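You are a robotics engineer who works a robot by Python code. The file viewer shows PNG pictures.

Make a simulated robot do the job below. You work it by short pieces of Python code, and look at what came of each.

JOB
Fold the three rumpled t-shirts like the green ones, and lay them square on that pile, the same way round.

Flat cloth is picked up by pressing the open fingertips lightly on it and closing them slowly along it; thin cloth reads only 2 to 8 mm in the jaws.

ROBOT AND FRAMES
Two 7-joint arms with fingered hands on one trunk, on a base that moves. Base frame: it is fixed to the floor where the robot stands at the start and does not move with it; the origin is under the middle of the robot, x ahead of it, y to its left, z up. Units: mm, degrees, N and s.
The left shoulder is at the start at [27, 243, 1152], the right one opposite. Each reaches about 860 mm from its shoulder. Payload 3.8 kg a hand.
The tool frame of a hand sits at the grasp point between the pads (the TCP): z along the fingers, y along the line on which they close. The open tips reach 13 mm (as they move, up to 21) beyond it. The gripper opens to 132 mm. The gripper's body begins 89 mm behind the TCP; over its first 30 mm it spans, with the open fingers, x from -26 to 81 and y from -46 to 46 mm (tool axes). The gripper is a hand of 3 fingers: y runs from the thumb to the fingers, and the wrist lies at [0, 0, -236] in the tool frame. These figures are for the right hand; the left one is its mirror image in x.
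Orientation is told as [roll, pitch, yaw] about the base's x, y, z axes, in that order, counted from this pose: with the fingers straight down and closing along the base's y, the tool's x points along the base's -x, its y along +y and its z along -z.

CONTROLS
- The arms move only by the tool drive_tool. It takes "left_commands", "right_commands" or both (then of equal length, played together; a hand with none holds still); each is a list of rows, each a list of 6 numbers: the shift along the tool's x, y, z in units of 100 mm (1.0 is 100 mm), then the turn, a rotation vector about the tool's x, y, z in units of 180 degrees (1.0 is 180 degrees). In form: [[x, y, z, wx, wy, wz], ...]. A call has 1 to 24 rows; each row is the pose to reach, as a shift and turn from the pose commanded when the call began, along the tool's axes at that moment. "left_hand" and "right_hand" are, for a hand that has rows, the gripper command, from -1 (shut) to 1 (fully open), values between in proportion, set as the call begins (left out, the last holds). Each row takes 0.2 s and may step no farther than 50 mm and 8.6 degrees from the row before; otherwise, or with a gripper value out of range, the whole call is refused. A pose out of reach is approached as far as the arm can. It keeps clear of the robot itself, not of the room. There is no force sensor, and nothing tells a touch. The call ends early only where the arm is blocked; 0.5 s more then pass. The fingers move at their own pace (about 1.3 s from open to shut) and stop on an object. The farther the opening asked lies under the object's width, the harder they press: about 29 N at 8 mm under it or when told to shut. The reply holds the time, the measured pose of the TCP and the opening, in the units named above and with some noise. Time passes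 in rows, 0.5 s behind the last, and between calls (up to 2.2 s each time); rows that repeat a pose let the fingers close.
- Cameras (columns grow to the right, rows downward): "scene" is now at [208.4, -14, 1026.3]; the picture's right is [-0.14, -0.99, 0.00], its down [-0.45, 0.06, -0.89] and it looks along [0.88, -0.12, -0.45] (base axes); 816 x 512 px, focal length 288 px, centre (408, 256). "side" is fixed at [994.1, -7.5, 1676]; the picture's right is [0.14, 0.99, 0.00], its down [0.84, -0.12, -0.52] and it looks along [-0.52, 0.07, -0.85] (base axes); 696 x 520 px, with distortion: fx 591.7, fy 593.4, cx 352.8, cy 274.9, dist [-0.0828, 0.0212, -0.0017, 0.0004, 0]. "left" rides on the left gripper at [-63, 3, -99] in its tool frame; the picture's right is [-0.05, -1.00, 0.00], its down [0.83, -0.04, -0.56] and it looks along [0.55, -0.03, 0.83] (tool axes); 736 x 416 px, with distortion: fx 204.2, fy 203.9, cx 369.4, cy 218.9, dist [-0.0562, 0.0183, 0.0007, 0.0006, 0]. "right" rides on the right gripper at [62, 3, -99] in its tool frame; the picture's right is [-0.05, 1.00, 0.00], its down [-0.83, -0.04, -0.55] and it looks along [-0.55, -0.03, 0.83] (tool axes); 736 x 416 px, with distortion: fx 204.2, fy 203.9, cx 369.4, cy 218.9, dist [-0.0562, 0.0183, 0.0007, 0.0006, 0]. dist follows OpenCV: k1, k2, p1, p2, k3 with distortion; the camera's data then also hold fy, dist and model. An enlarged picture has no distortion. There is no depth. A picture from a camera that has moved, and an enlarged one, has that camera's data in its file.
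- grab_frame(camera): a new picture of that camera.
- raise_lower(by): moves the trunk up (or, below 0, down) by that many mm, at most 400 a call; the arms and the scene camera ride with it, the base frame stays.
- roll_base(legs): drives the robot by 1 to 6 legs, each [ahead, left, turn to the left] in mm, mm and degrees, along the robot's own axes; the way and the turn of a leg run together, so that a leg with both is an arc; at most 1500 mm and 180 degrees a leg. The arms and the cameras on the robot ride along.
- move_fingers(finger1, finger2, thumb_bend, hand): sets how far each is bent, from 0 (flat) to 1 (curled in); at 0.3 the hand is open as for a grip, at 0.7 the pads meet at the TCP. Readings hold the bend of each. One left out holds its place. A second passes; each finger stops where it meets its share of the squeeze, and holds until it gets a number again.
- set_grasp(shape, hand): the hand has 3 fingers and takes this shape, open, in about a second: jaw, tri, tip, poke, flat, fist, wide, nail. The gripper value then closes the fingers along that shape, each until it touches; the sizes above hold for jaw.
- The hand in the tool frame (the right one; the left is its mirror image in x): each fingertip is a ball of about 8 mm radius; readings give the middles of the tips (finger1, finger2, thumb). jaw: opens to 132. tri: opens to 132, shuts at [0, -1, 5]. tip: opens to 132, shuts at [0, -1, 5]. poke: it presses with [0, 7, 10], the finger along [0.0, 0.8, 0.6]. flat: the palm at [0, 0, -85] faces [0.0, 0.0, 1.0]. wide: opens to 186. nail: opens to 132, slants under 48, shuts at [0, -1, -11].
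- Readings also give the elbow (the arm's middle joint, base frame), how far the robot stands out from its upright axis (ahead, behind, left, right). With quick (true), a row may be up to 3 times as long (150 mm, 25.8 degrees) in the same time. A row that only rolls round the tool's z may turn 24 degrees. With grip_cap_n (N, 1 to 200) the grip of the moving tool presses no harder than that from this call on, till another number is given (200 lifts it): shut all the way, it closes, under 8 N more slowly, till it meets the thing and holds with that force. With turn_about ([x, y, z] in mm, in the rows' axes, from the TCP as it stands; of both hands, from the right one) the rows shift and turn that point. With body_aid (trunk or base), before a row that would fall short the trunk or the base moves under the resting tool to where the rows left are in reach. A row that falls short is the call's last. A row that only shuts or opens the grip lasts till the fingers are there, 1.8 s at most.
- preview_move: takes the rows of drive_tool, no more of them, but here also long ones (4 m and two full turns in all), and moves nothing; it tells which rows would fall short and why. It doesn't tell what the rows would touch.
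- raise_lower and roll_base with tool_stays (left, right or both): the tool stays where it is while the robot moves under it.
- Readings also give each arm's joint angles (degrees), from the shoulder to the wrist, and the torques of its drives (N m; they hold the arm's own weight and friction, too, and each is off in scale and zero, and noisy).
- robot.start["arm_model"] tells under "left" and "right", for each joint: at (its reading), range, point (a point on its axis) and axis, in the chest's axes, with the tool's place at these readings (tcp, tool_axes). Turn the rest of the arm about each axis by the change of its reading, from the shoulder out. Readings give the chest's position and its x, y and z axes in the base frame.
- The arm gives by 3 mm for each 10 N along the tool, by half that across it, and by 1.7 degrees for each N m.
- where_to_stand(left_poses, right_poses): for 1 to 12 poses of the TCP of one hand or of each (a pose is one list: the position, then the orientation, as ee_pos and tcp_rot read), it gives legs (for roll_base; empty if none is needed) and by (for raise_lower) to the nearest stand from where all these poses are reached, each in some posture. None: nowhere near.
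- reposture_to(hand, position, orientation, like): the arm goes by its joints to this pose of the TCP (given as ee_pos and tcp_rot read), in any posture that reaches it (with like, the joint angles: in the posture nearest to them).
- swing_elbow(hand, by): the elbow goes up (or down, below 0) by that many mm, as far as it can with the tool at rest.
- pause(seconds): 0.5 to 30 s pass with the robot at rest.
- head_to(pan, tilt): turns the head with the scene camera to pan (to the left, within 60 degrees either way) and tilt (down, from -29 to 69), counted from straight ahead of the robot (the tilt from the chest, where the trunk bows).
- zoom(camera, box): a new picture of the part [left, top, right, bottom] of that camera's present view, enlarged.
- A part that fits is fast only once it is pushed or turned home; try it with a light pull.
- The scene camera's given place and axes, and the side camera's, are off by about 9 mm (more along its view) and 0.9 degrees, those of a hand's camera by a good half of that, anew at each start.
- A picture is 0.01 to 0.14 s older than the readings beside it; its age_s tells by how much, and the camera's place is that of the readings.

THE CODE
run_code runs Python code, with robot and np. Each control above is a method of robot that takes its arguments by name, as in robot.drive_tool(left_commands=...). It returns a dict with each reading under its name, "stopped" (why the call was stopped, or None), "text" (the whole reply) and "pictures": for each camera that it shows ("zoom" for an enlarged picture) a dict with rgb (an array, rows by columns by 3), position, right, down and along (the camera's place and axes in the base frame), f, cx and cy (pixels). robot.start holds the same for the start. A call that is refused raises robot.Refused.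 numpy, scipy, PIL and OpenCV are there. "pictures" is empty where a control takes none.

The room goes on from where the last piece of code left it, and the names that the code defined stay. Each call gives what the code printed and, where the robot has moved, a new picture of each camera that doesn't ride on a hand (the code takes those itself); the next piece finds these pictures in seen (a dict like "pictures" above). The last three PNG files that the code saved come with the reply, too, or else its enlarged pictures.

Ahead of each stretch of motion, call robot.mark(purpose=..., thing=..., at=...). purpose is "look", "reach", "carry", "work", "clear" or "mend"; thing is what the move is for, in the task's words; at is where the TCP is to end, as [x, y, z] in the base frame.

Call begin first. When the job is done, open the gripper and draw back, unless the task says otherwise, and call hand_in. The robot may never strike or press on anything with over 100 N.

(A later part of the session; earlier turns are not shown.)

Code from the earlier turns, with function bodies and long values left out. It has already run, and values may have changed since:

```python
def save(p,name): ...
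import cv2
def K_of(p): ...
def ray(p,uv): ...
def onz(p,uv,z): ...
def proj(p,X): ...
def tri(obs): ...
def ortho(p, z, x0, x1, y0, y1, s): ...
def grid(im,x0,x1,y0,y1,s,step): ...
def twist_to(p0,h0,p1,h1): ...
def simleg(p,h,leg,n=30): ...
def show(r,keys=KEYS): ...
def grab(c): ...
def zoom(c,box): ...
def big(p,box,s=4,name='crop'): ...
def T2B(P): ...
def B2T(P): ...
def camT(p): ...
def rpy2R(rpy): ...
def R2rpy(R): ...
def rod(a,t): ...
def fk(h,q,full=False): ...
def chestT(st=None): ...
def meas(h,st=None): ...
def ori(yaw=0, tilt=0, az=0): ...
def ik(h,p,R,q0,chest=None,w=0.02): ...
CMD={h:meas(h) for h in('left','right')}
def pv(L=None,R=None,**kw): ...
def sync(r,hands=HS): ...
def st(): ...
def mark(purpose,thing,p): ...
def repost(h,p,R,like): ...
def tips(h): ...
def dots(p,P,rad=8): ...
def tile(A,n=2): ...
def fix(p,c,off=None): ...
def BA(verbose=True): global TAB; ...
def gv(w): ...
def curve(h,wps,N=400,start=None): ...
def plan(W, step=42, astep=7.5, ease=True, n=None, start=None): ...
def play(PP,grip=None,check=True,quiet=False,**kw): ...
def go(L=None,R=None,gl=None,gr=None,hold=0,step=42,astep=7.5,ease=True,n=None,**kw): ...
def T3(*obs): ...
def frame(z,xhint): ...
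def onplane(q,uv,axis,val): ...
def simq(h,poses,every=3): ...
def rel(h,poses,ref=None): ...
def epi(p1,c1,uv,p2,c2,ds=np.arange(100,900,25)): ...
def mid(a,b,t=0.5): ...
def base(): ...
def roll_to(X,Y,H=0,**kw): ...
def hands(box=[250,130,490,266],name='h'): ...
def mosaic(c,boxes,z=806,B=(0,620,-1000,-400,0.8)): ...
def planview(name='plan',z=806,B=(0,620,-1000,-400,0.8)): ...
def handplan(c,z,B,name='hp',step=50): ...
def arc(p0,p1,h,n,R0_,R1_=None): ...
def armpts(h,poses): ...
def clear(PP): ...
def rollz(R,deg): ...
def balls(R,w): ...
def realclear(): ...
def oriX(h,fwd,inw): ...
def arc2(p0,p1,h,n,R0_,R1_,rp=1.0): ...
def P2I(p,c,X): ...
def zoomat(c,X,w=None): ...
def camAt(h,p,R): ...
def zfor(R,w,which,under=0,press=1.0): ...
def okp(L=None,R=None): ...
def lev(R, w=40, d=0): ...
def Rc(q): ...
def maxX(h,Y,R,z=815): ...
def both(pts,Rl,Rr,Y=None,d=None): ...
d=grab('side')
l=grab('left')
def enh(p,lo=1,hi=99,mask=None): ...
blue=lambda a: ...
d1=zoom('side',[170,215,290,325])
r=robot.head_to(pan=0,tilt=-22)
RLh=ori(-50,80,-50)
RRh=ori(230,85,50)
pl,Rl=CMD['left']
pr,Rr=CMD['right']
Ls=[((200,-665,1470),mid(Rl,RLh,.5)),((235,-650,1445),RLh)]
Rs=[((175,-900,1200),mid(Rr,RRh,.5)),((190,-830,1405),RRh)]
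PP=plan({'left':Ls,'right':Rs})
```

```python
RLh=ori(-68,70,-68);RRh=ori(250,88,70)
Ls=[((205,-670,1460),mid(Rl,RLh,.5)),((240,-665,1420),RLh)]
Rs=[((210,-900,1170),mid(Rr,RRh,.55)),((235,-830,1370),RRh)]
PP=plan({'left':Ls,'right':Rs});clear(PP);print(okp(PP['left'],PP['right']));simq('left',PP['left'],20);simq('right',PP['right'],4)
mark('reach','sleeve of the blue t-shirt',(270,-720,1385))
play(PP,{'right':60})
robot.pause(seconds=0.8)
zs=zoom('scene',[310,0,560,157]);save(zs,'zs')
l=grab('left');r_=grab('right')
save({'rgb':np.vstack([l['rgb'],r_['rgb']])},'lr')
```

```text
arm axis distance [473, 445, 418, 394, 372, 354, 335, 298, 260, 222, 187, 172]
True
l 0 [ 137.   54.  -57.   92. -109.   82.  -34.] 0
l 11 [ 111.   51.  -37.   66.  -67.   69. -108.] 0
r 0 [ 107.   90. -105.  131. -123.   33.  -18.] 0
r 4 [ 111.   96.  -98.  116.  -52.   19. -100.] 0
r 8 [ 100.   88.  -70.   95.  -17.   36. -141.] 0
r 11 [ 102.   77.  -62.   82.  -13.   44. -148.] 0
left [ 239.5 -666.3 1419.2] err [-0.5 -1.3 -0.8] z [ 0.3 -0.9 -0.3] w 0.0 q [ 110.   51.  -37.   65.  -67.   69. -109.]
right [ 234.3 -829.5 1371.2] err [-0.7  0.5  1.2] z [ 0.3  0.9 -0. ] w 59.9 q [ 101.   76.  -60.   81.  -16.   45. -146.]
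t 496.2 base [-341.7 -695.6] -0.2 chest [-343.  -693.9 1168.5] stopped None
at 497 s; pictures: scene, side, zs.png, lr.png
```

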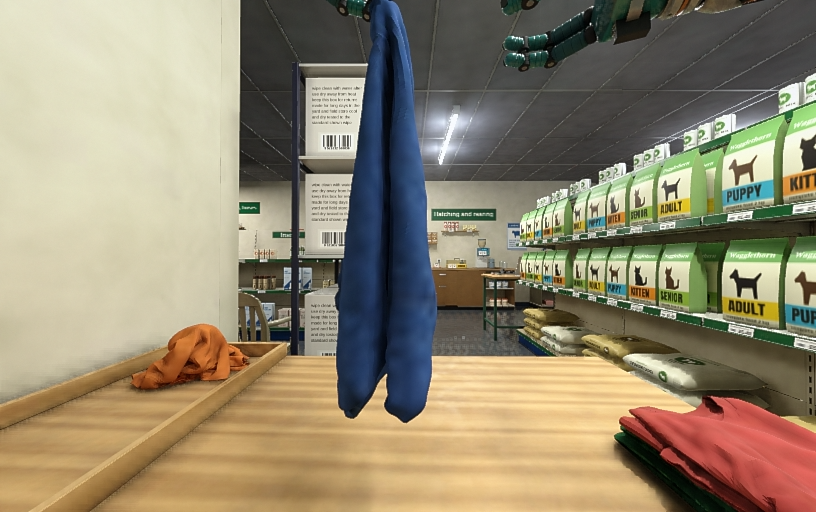

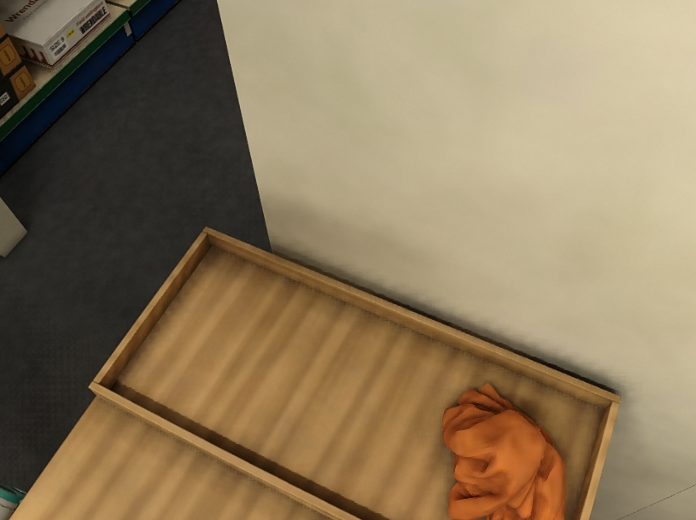

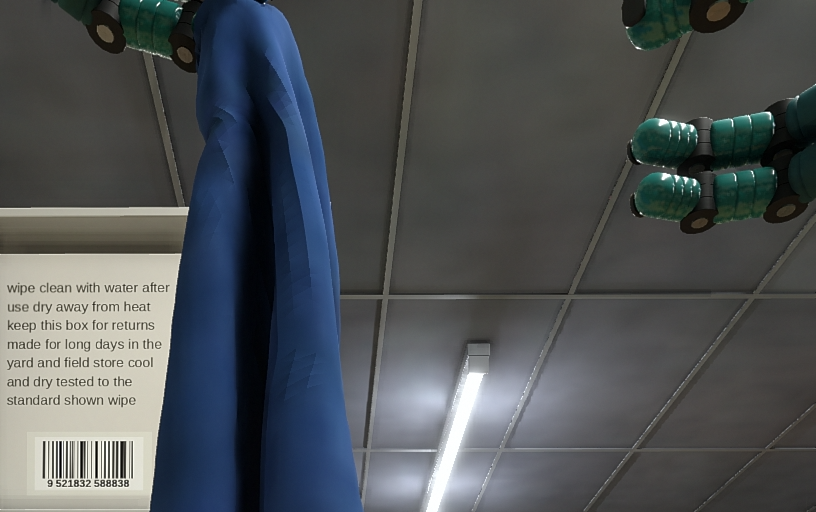

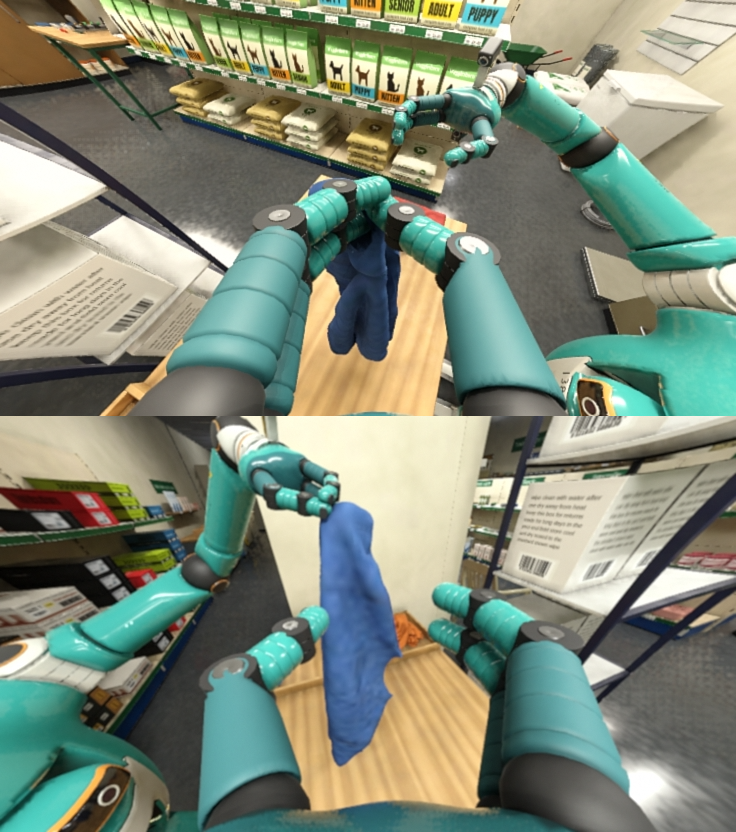

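```python
pl,Rl=CMD['left'];pr,Rr=CMD['right']
for al,ar,x in((-108,112,90),(-102,108,90),(-98,105,80)):
    RLh=ori(al,66,al);RRh=ori(180+ar,86,ar)
    Ls=[((x,-660,1420),RLh)];Rs=[((x+62,-800,1368),RRh)]
    PP=plan({'left':Ls,'right':Rs},step=30,astep=6)
    if okp(PP['left'],PP['right']): break
print(al,ar);clear(PP);simq('left',PP['left'],20);simq('right',PP['right'],20)
play(PP)
robot.pause(seconds=0.8)
l=grab('left');r_=grab('right')
save({'rgb':np.vstack([l['rgb'],r_['rgb']])},'lr')
zr=zoom('right',[250,40,490,260]);save(zr,'zr')
```

```text
-108 112
arm axis distance [170, 168, 165, 164, 162, 161, 161, 161, 161]
l 0 [ 110.   51.  -36.   65.  -65.   70. -111.] 0
l 8 [ 110.   47.  -29.   62.  -43.   96. -126.] 0
r 0 [ 100.   75.  -58.   80.  -15.   48. -148.] 0
r 8 [ 104.   56.  -53.   52.   -8.   94. -155.] 0
left [  90.7 -660.8 1422. ] err [ 0.7 -0.8  2. ] z [-0.3 -0.9 -0.4] w 0.0 q [ 110.   46.  -27.   61.  -45.   97. -126.]
right [ 150.3 -800.3 1367.5] err [-1.7 -0.3 -0.5] z [-0.4  0.9 -0.1] w 59.9 q [ 104.   56.  -53.   52.   -8.   94. -155.]
t 499.6 base [-341.7 -695.6] -0.2 chest [-343.  -693.9 1168.4] stopped None
at 502 s; pictures: scene, side, lr.png, zr.png
```

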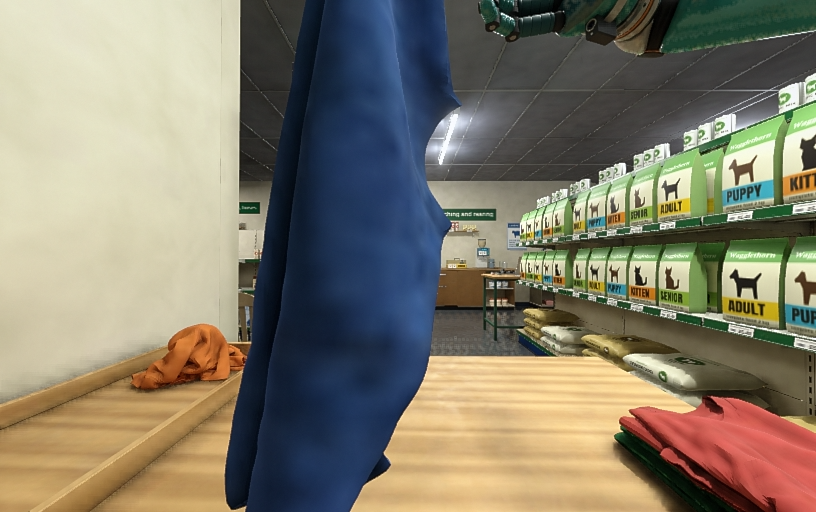

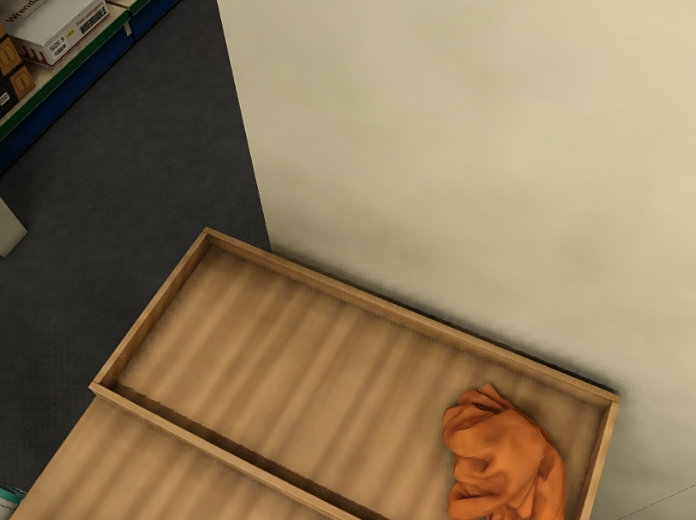

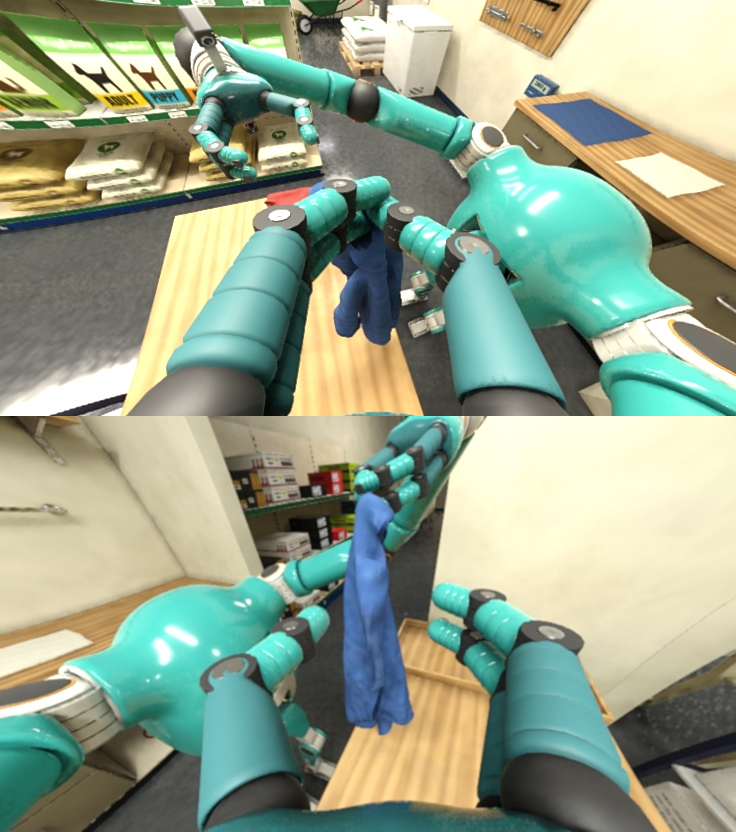

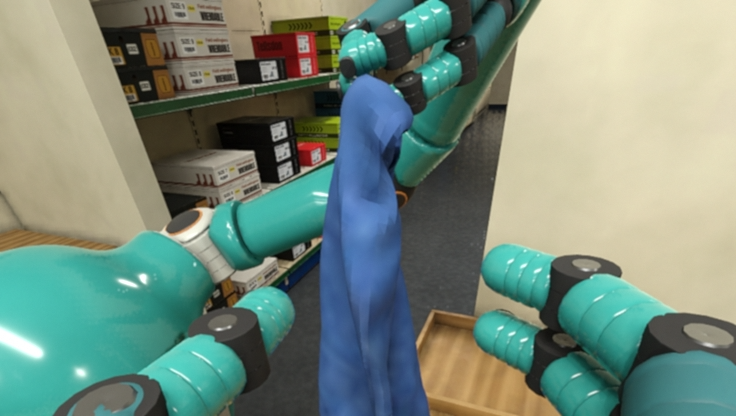

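```python
zs=zoom('scene',[340,0,500,100]);save(zs,'zs')
zr=zoom('right',[280,60,460,260]);save(zr,'zr')
```

```text
at 504 s; pictures: zs.png, zr.png
```

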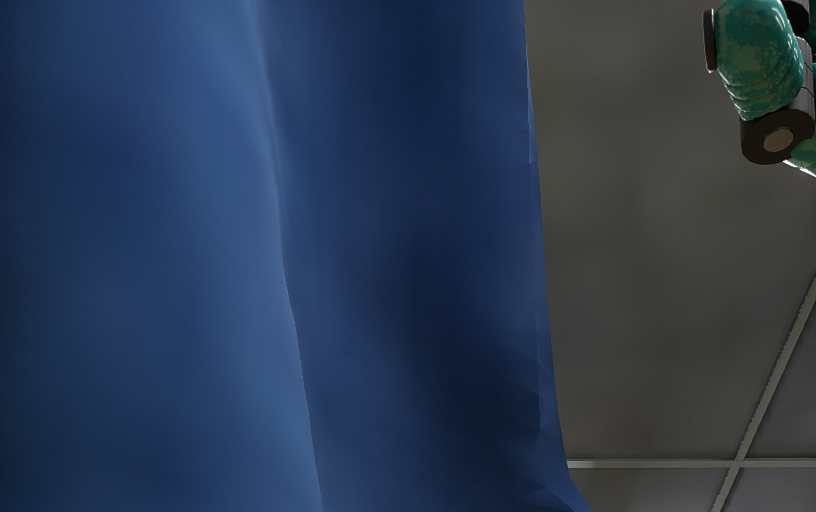

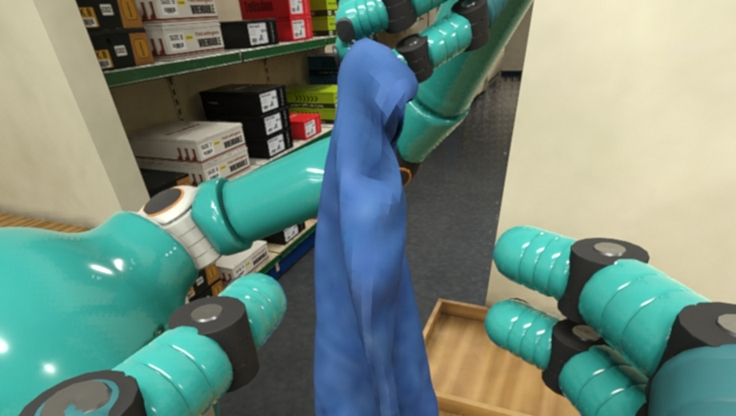

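```python
im=epi(zs,'scene',(525,2),zr,'right',np.arange(250,460,12))
z2=dict(zr);z2['rgb']=im
im=epi(zs,'scene',(548,300),z2,'right',np.arange(250,460,12))
save({'rgb':cv2.resize(im[:,200:560],None,fx=2,fy=2)},'e')
q=fix(zs,'scene');print(q['position'])
for x in(100,115,130,145): print(onplane(q,(525,2),0,x).round(),onplane(q,(548,300),0,x).round())
q=fix(zr,'right')
for uv in[(385,80),(400,175),(365,290)]: print([onplane(q,uv,1,y).round() for y in(-700,-720)])
```

```text
[-127.9 -696.5 1089.3]
[ 100. -724. 1295.] [ 100. -727. 1248.]
[ 115. -726. 1308.] [ 115. -729. 1258.]
[ 130. -727. 1322.] [ 130. -731. 1269.]
[ 145. -729. 1335.] [ 145. -733. 1279.]
[array([ 113., -700., 1412.]), array([ 121., -720., 1414.])]
[array([ 120., -700., 1372.]), array([ 127., -720., 1379.])]
[array([  98., -700., 1302.]), array([ 107., -720., 1316.])]
at 504 s; pictures: e.png
```

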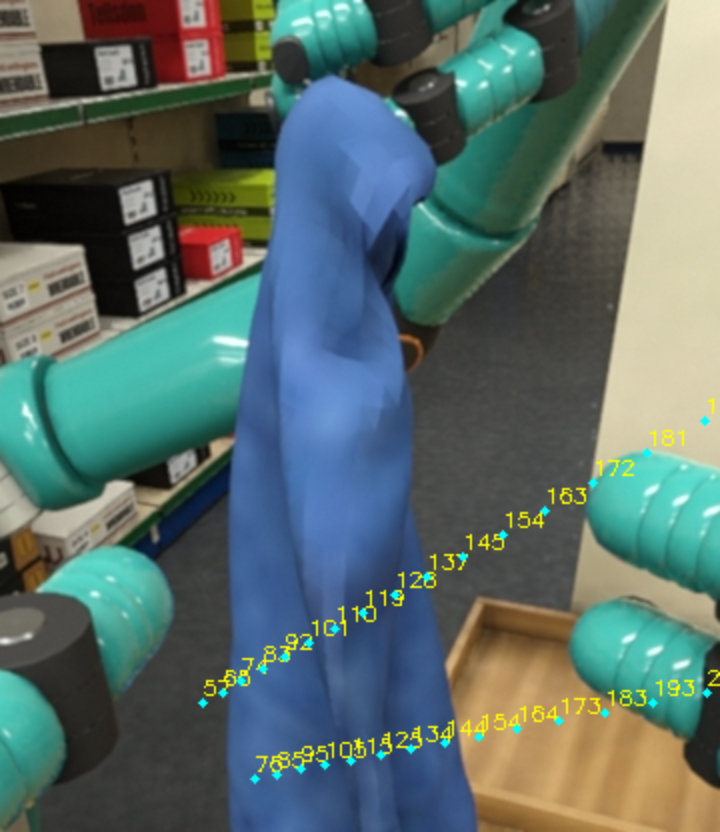

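```python
mark('reach','sleeve of the blue t-shirt',(110,-694,1366))
go(R=[((111,-694,1366),RRh)],gr=54,step=25,quiet=True)
z0=zoom('right',[250,100,490,300]);save(z0,'z0')
go(R=[((111,-694,1366),RRh)],gr=0,n=1,hold=2,grip_cap_n=14)
z1=zoom('right',[250,100,490,300]);save(z1,'z1')
l=grab('left');save(l,'l')
```

```text
left [  91.  -660.6 1421.9] err [ 1.  -0.6  1.9] z [-0.3 -0.9 -0.4] w 0.0 q [ 111.   46.  -27.   61.  -45.   97. -125.]
right [ 108.1 -695.4 1365.6] err [-2.9 -1.4 -0.4] z [-0.4  0.9 -0.1] w 0.0 q [ 105.   56.  -56.   73.   -7.   72. -154.]
t 508.7 base [-341.7 -695.6] -0.2 chest [-343.  -693.7 1164.2] stopped None
at 510 s; pictures: scene, side, z0.png, z1.png, l.png
```

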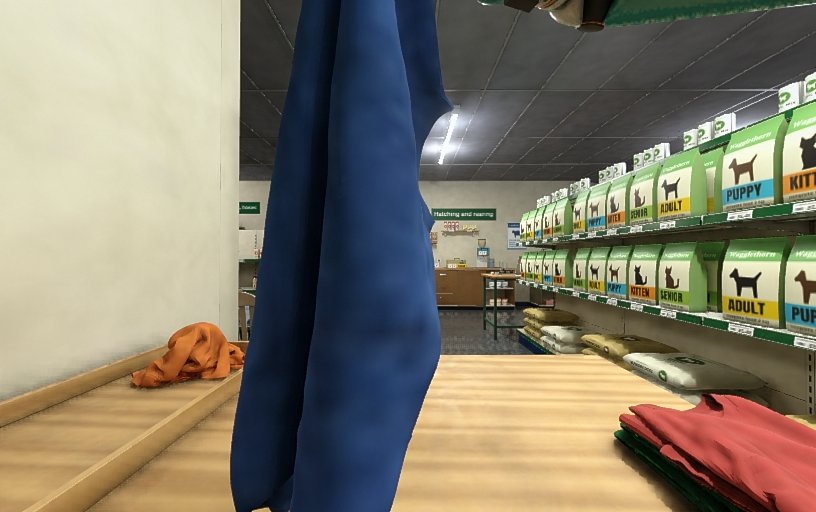

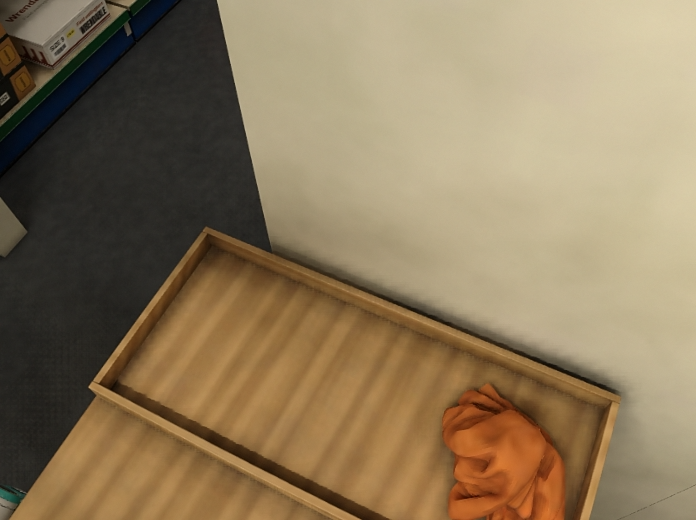

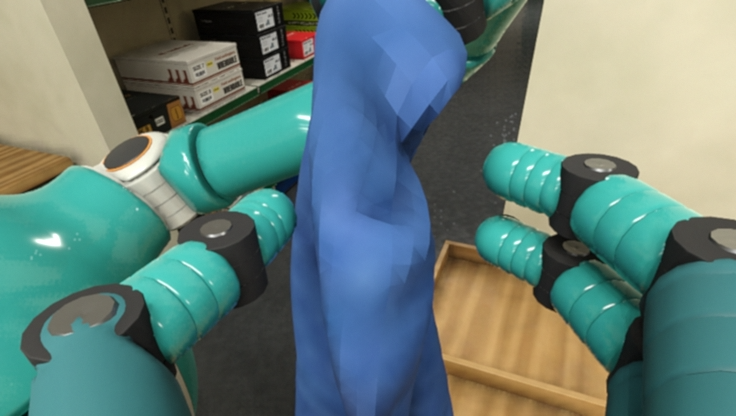

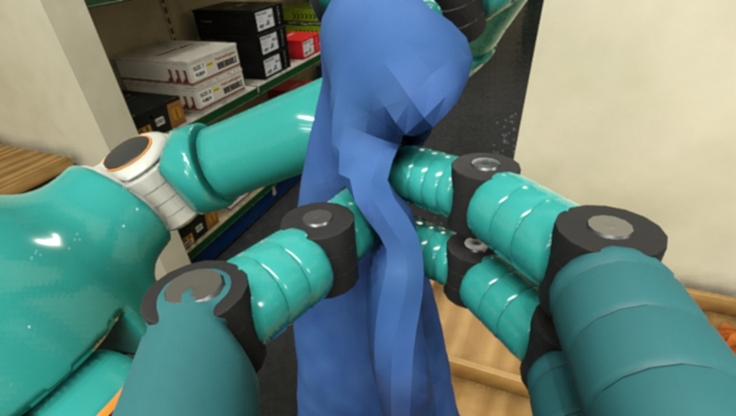

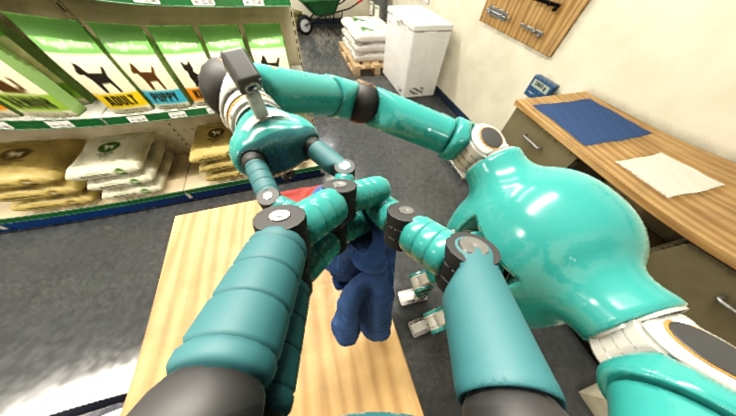

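```python
pl,Rl=CMD['left'];pr,Rr=CMD['right']
RRa=ori(235,75,55);RRb=ori(175,58,15);RRc=ori(122,52,5)
RLw=ori(-58,66,-58)
Ls=[((105,-575,1425),mid(Rl,RLw,.15)),((110,-520,1290),mid(Rl,RLw,.5)),((110,-520,1110),mid(Rl,RLw,.85)),((125,-560,1010),RLw)]
Rs=[((120,-704,1368),mid(Rr,RRa,.25)),((160,-730,1400),RRa),((185,-740,1450),RRb),((195,-740,1480),RRc)]
PP=plan({'left':Ls,'right':Rs},astep=8.2);clear(PP);print(len(PP['left']),okp(PP['left'],PP['right']));simq('left',PP['left'],8);simq('right',PP['right'],4)
```

```text
arm axis distance [81, 115, 146, 161, 176, 194, 215, 236, 255, 277, 303, 323, 342, 361, 379, 394, 408, 420, 430, 439, 447, 450]
22 True
l 0 [ 111.   48.  -27.   60.  -44.   98. -125.] 0
l 8 [  70.   74.  -12.   98.  -48.   76. -122.] 0
l 16 [  32.   78.   -9.  123.  -68.   42. -118.] 0
l 21 [  36.   74.  -25.  126.  -92.   30. -102.] 0
r 0 [ 106.   57.  -57.   74.   -7.   70. -152.] 0
r 4 [ 118.   75.  -71.   95.  -16.   41. -135.] 0
r 8 [ 155.   77. -107.  104.  -52.   25.  -82.] 0
r 12 [ 167.   65. -112.   95.  -72.   45.  -34.] 0
r 16 [ 167.   52. -108.   78.  -70.   65.  -10.] 0
r 20 [ 167.   45. -110.   64.  -66.   74.   14.] 0
r 21 [ 167.   44. -110.   62.  -65.   75.   16.] 0
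at 513 s; pictures: scene, side
```

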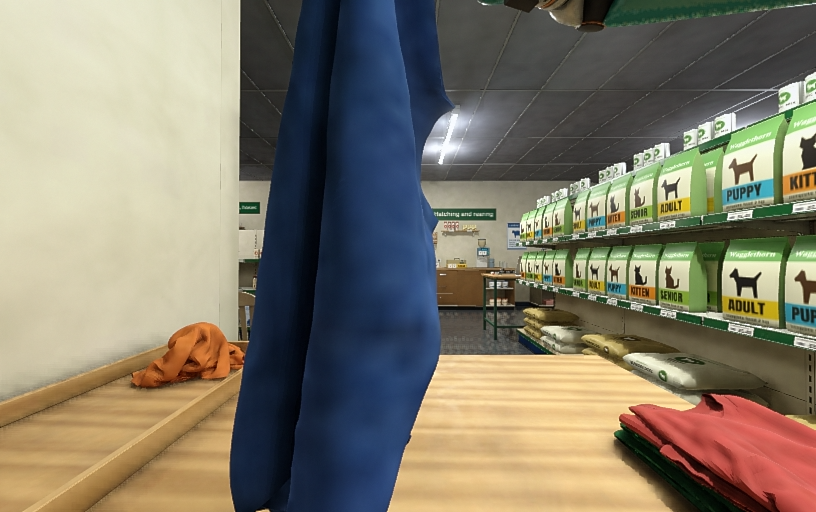

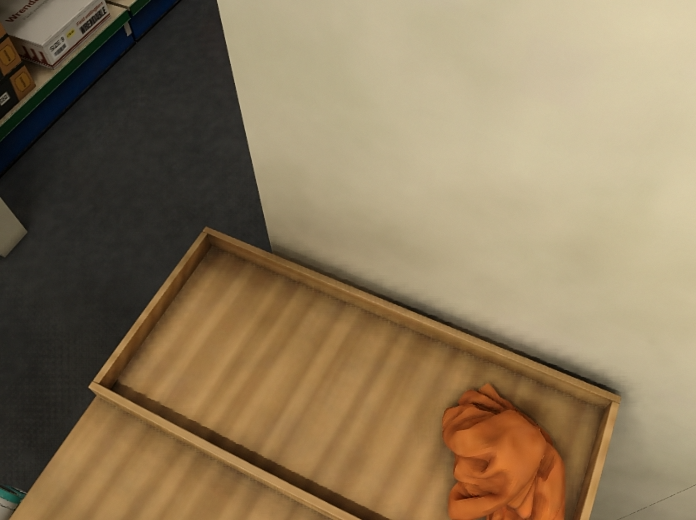

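```python
mark('reach','other sleeve of the blue t-shirt',(170,-690,980))
go(L=[(pl+[1,4,1],Rl)],gl=50,n=1,hold=1,quiet=True)
PP=plan({'left':Ls,'right':Rs},astep=8.2)
play(PP)
robot.pause(seconds=0.6)
zs=zoom('scene',[250,120,650,480]);save(zs,'zs')
l=grab('left');save(l,'l')
```

```text
left [ 126.7 -560.6 1011.5] err [ 1.7 -0.6  1.5] z [ 0.5 -0.8 -0.4] w 49.1 q [  39.   78.  -30.  126.  -90.   26. -102.]
right [ 192.9 -740.7 1481.6] err [-2.1 -0.7  1.6] z [ 0.8  0.1 -0.6] w 0.0 q [158.  46. -91.  64. -80.  84.  20.]
t 519.9 base [-341.7 -695.6] -0.2 chest [-341.7 -693.1 1165.8] stopped None
at 522 s; pictures: scene, side, zs.png, l.png
```

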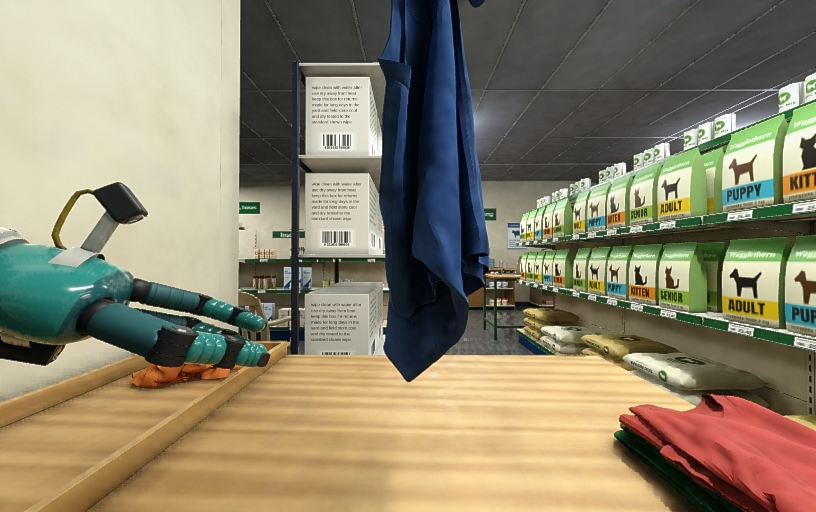

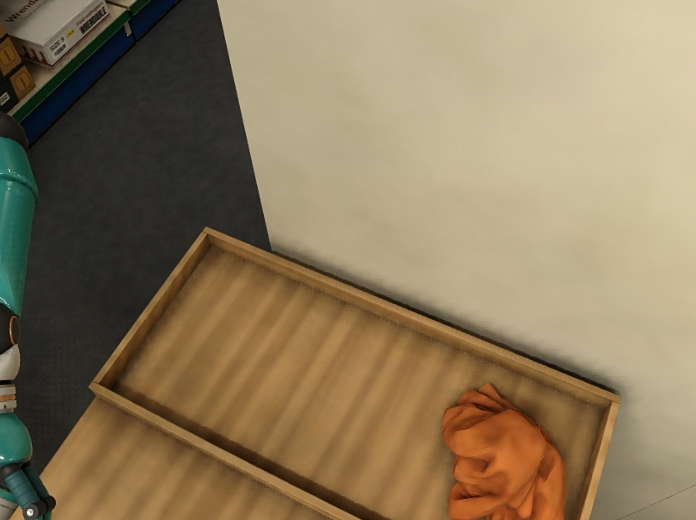

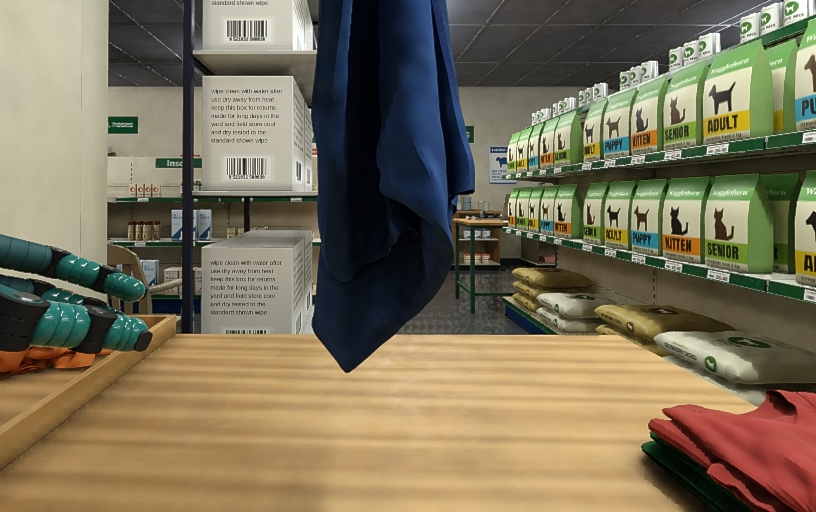

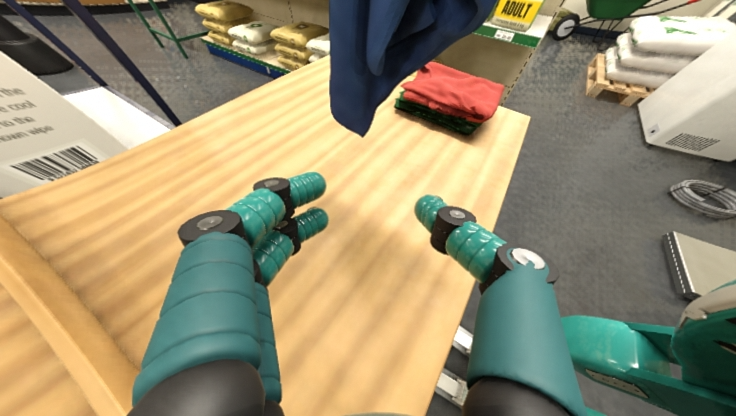

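```python
def bright(p,g=0.55):
    return {'rgb':(255*(p['rgb']/255.)**g).astype(np.uint8)}
zs=zoom('scene',[330,200,540,390]);save(bright(zs),'zs')
zt=zoom('scene',[330,0,540,210]);save(bright(zt),'zt')
zl=zoom('left',[290,0,530,150]);save(bright(zl),'zl')
```

```text
at 524 s; pictures: zs.png, zt.png, zl.png
```

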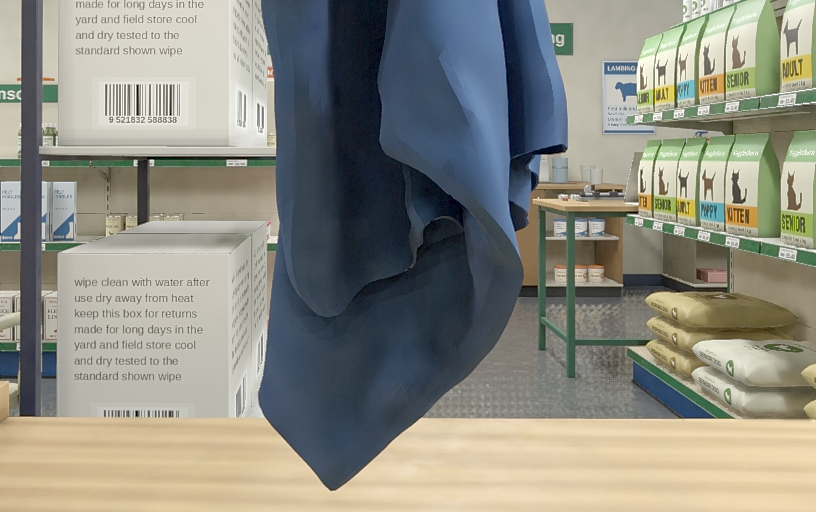

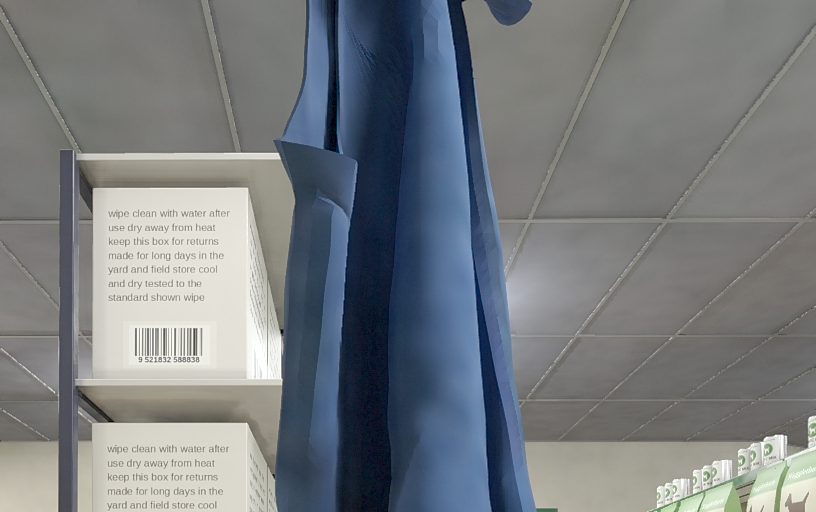

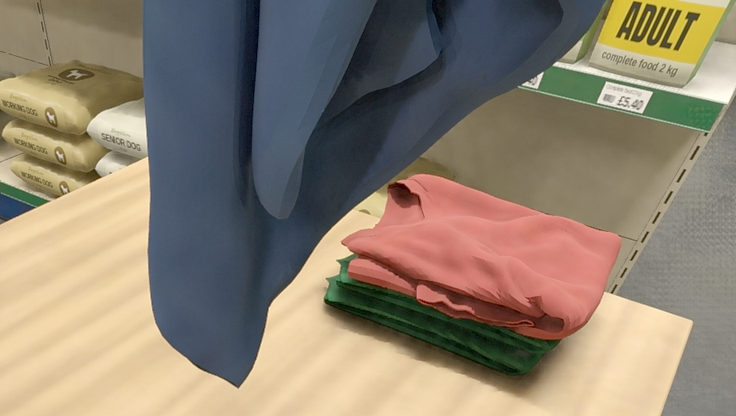

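```python
print('sleeve tip',T3((zs,'scene',(330,315)),(zl,'left',(283,218))))
print('low corner',T3((zs,'scene',(333,490)),(zl,'left',(238,386))))
print('cuff 2',T3((zs,'scene',(412,266)),(zl,'left',(440,55))))
print(T3((zs,'scene',(260,403)),(zl,'left',(158,325))))
r_=grab('right');save(bright(r_,.7),'r')
zr=zoom('right',[200,100,560,380]);save(bright(zr,.7),'zr')
im=epi(zs,'scene',(283,230),zl,'left',np.arange(220,460,12));save({'rgb':im},'e')
```

```text
sleeve tip (array([ 201.9, -692.2, 1017.7]), [4.0, 5.8])
low corner (array([ 221.4, -693.7,  937. ]), [0.1, 0.1])
cuff 2 (array([ 168.7, -725.4, 1051.5]), [18.1, 30.9])
(array([ 239.8, -660.5,  973.2]), [7.2, 8.6])
at 524 s; pictures: r.png, zr.png, e.png
```

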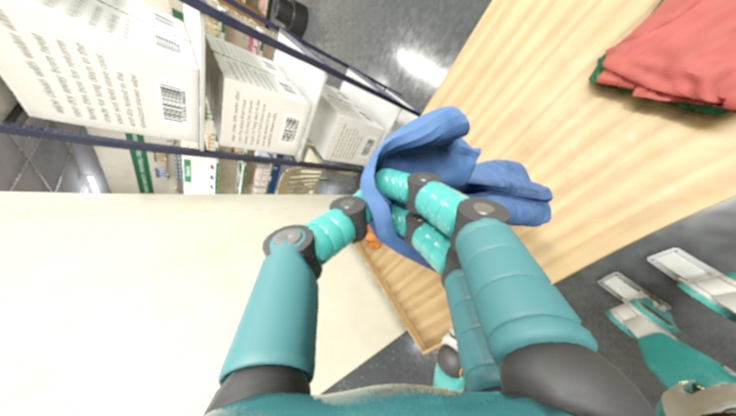

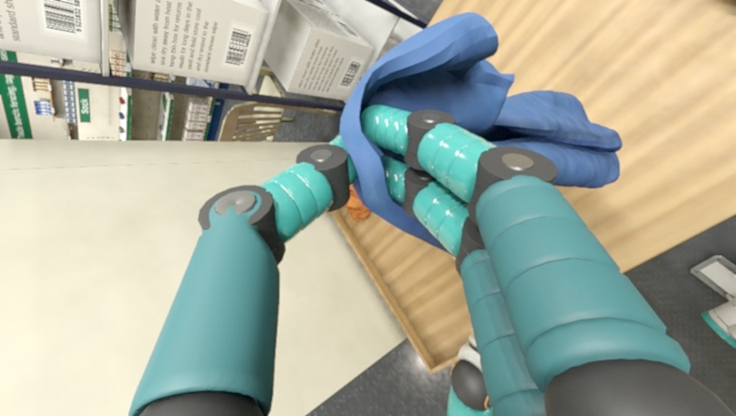

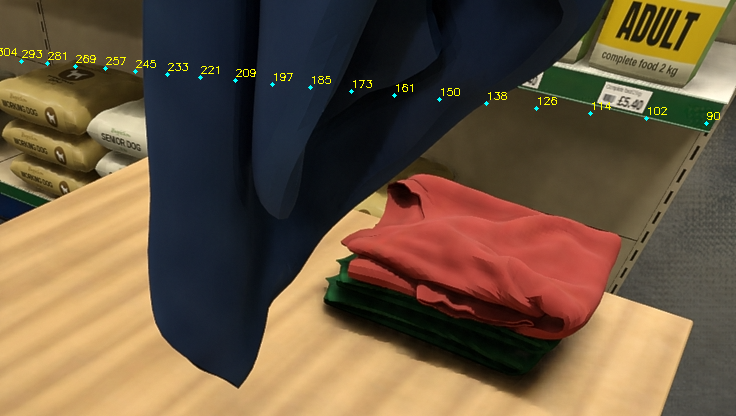

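```python
RLg=ori(-72,76,-72);print(balls(RLg,28).round())
go(L=[((160,-605,1045),mid(CMD['left'][1],RLg,.7)),((183,-645,1060),RLg)],gl=28,step=30)
zl=zoom('left',[260,70,480,290]);save(bright(zl),'zl')
zs=zoom('scene',[320,220,480,340]);save(bright(zs),'zs')
```

```text
[[ 22.   5. -13.]
 [ 23.  -1.  10.]
 [-21. -11.  -1.]]
left [ 182.8 -644.7 1062.3] err [-0.2  0.3  2.3] z [ 0.3 -0.9 -0.2] w 26.6 q [  53.   56.  -30.  107.  -71.   39. -128.]
right [ 192.8 -740.4 1481.4] err [-2.2 -0.4  1.4] z [ 0.8  0.1 -0.6] w 0.0 q [158.  46. -91.  64. -80.  84.  20.]
t 525.5 base [-341.7 -695.6] -0.2 chest [-341.9 -693.1 1165.8] stopped None
at 526 s; pictures: scene, side, zl.png, zs.png
```

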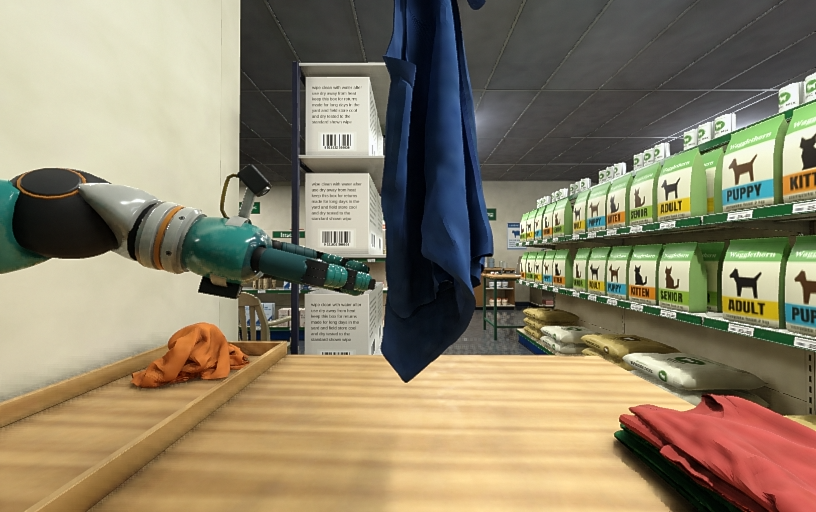

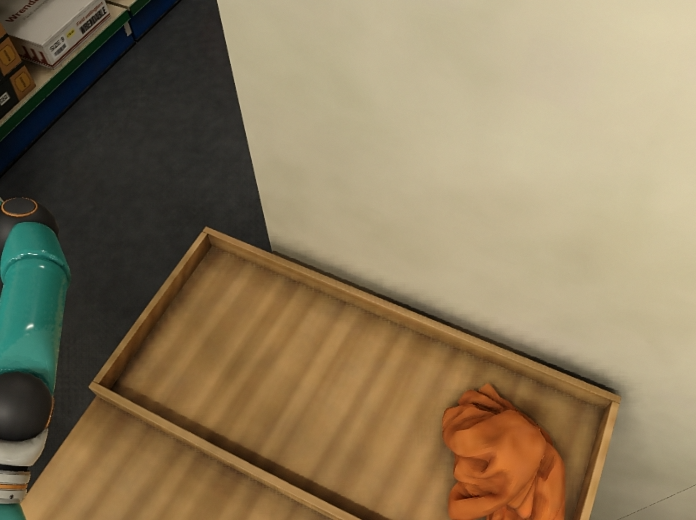

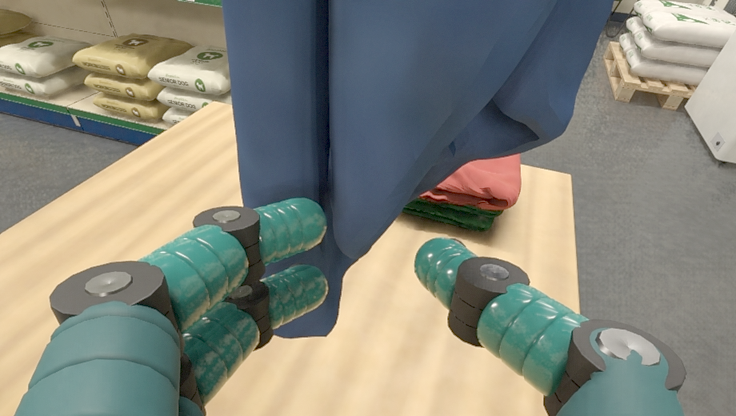

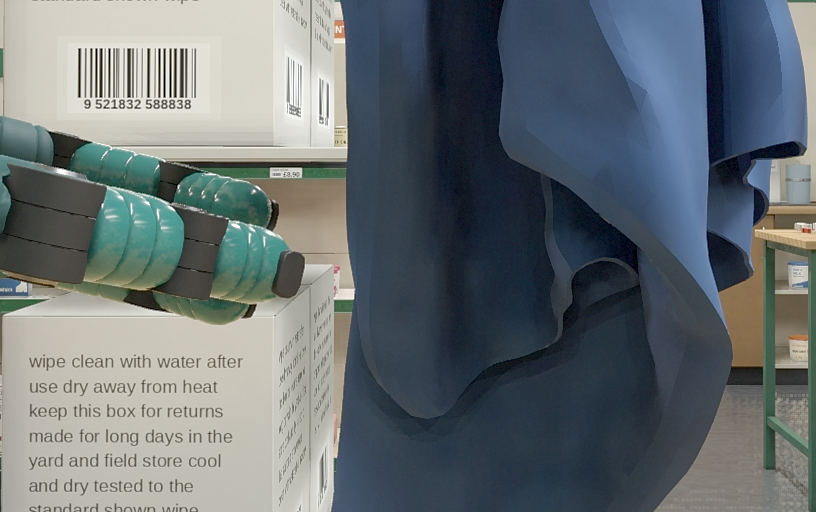

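```python
q=fix(zl,'left')
g=onplane(q,(329,130),1,-682);print(g.round(),onplane(q,(329,130),1,-700).round())
print(T3((zs,'scene',(430,417)),(zl,'left',(350,258))))
b=balls(RLg,26);f=b[:2].mean(0)
tgt=np.array([g[0]+5,-692,1060])-f*[1,1,0];print(tgt.round())
go(L=[(tgt,RLg)],step=14,quiet=True)
z0=zoom('left',[260,100,480,290]);save(bright(z0),'z0')
zs=zoom('scene',[320,220,480,340]);save(bright(zs),'zs')
```

```text
[ 211. -682. 1080.] [ 219. -700. 1071.]
(array([ 205.4, -690.4, 1016.3]), [6.9, 3.8])
[ 195. -694. 1060.]
at 528 s; pictures: scene, side, z0.png, zs.png
```

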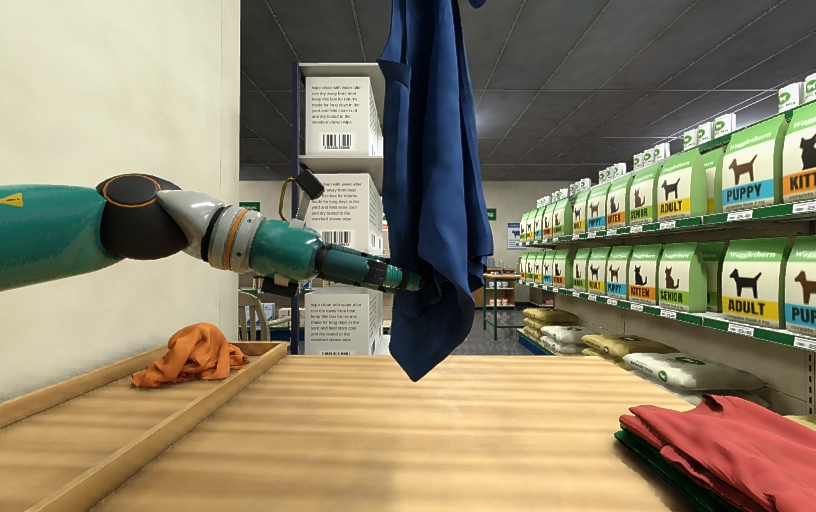

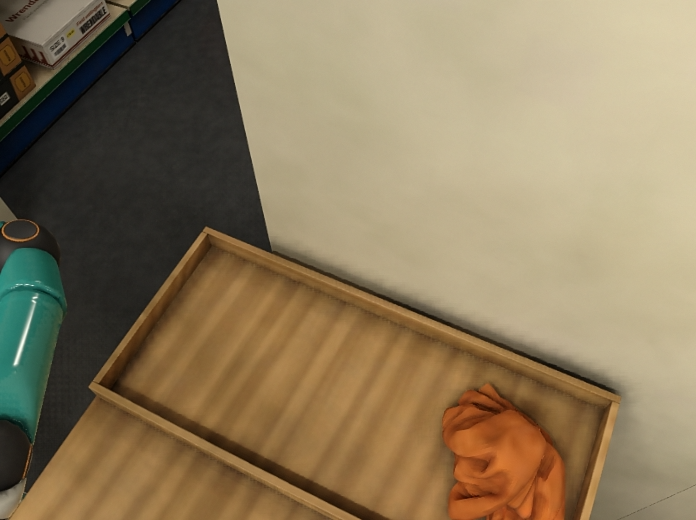

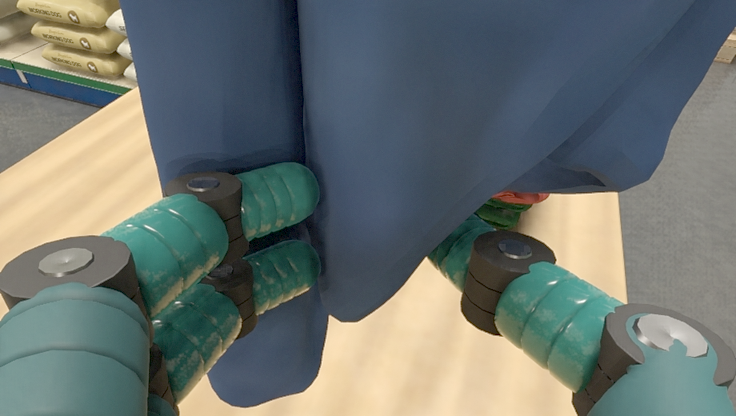

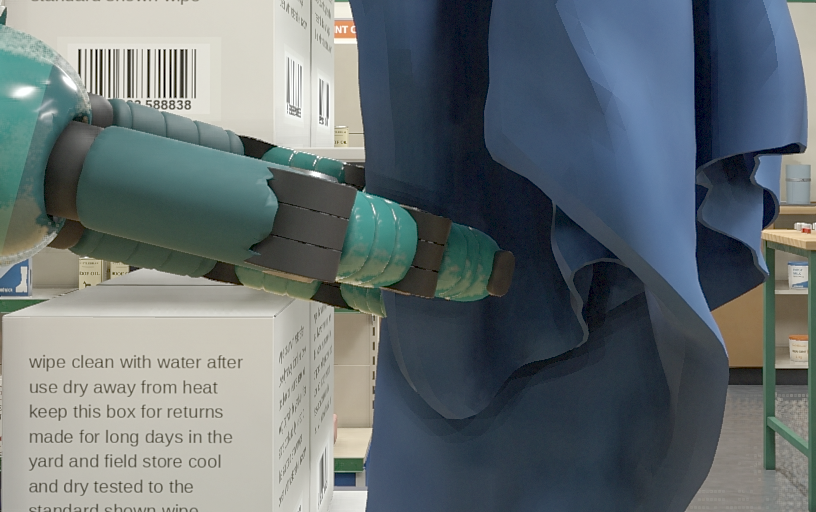

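```python
pl=CMD['left'][0]
go(L=[(pl+[4,-6,0],RLg)],gl=0,n=2,hold=2,grip_cap_n=14,quiet=True)
z0=zoom('left',[260,100,480,290]);save(bright(z0),'z0')
mark('work','blue t-shirt',(230,-470,1300))
go(L=[((195,-640,1075),RLg)],step=25)
z1=zoom('left',[230,60,510,290]);save(bright(z1),'z1')
zs=zoom('scene',[290,120,530,390]);save(bright(zs),'zs')
```

```text
left [ 196.1 -640.1 1076.5] err [ 1.1 -0.1  1.5] z [ 0.3 -0.9 -0.2] w 0.0 q [  55.   56.  -30.  104.  -69.   41. -129.]
right [ 193.  -740.8 1481.3] err [-2.  -0.8  1.3] z [ 0.8  0.1 -0.6] w 0.0 q [158.  46. -91.  64. -80.  84.  20.]
t 531.5 base [-341.7 -695.6] -0.2 chest [-342.  -693.1 1166.1] stopped None
at 533 s; pictures: scene, side, z0.png, z1.png, zs.png
```

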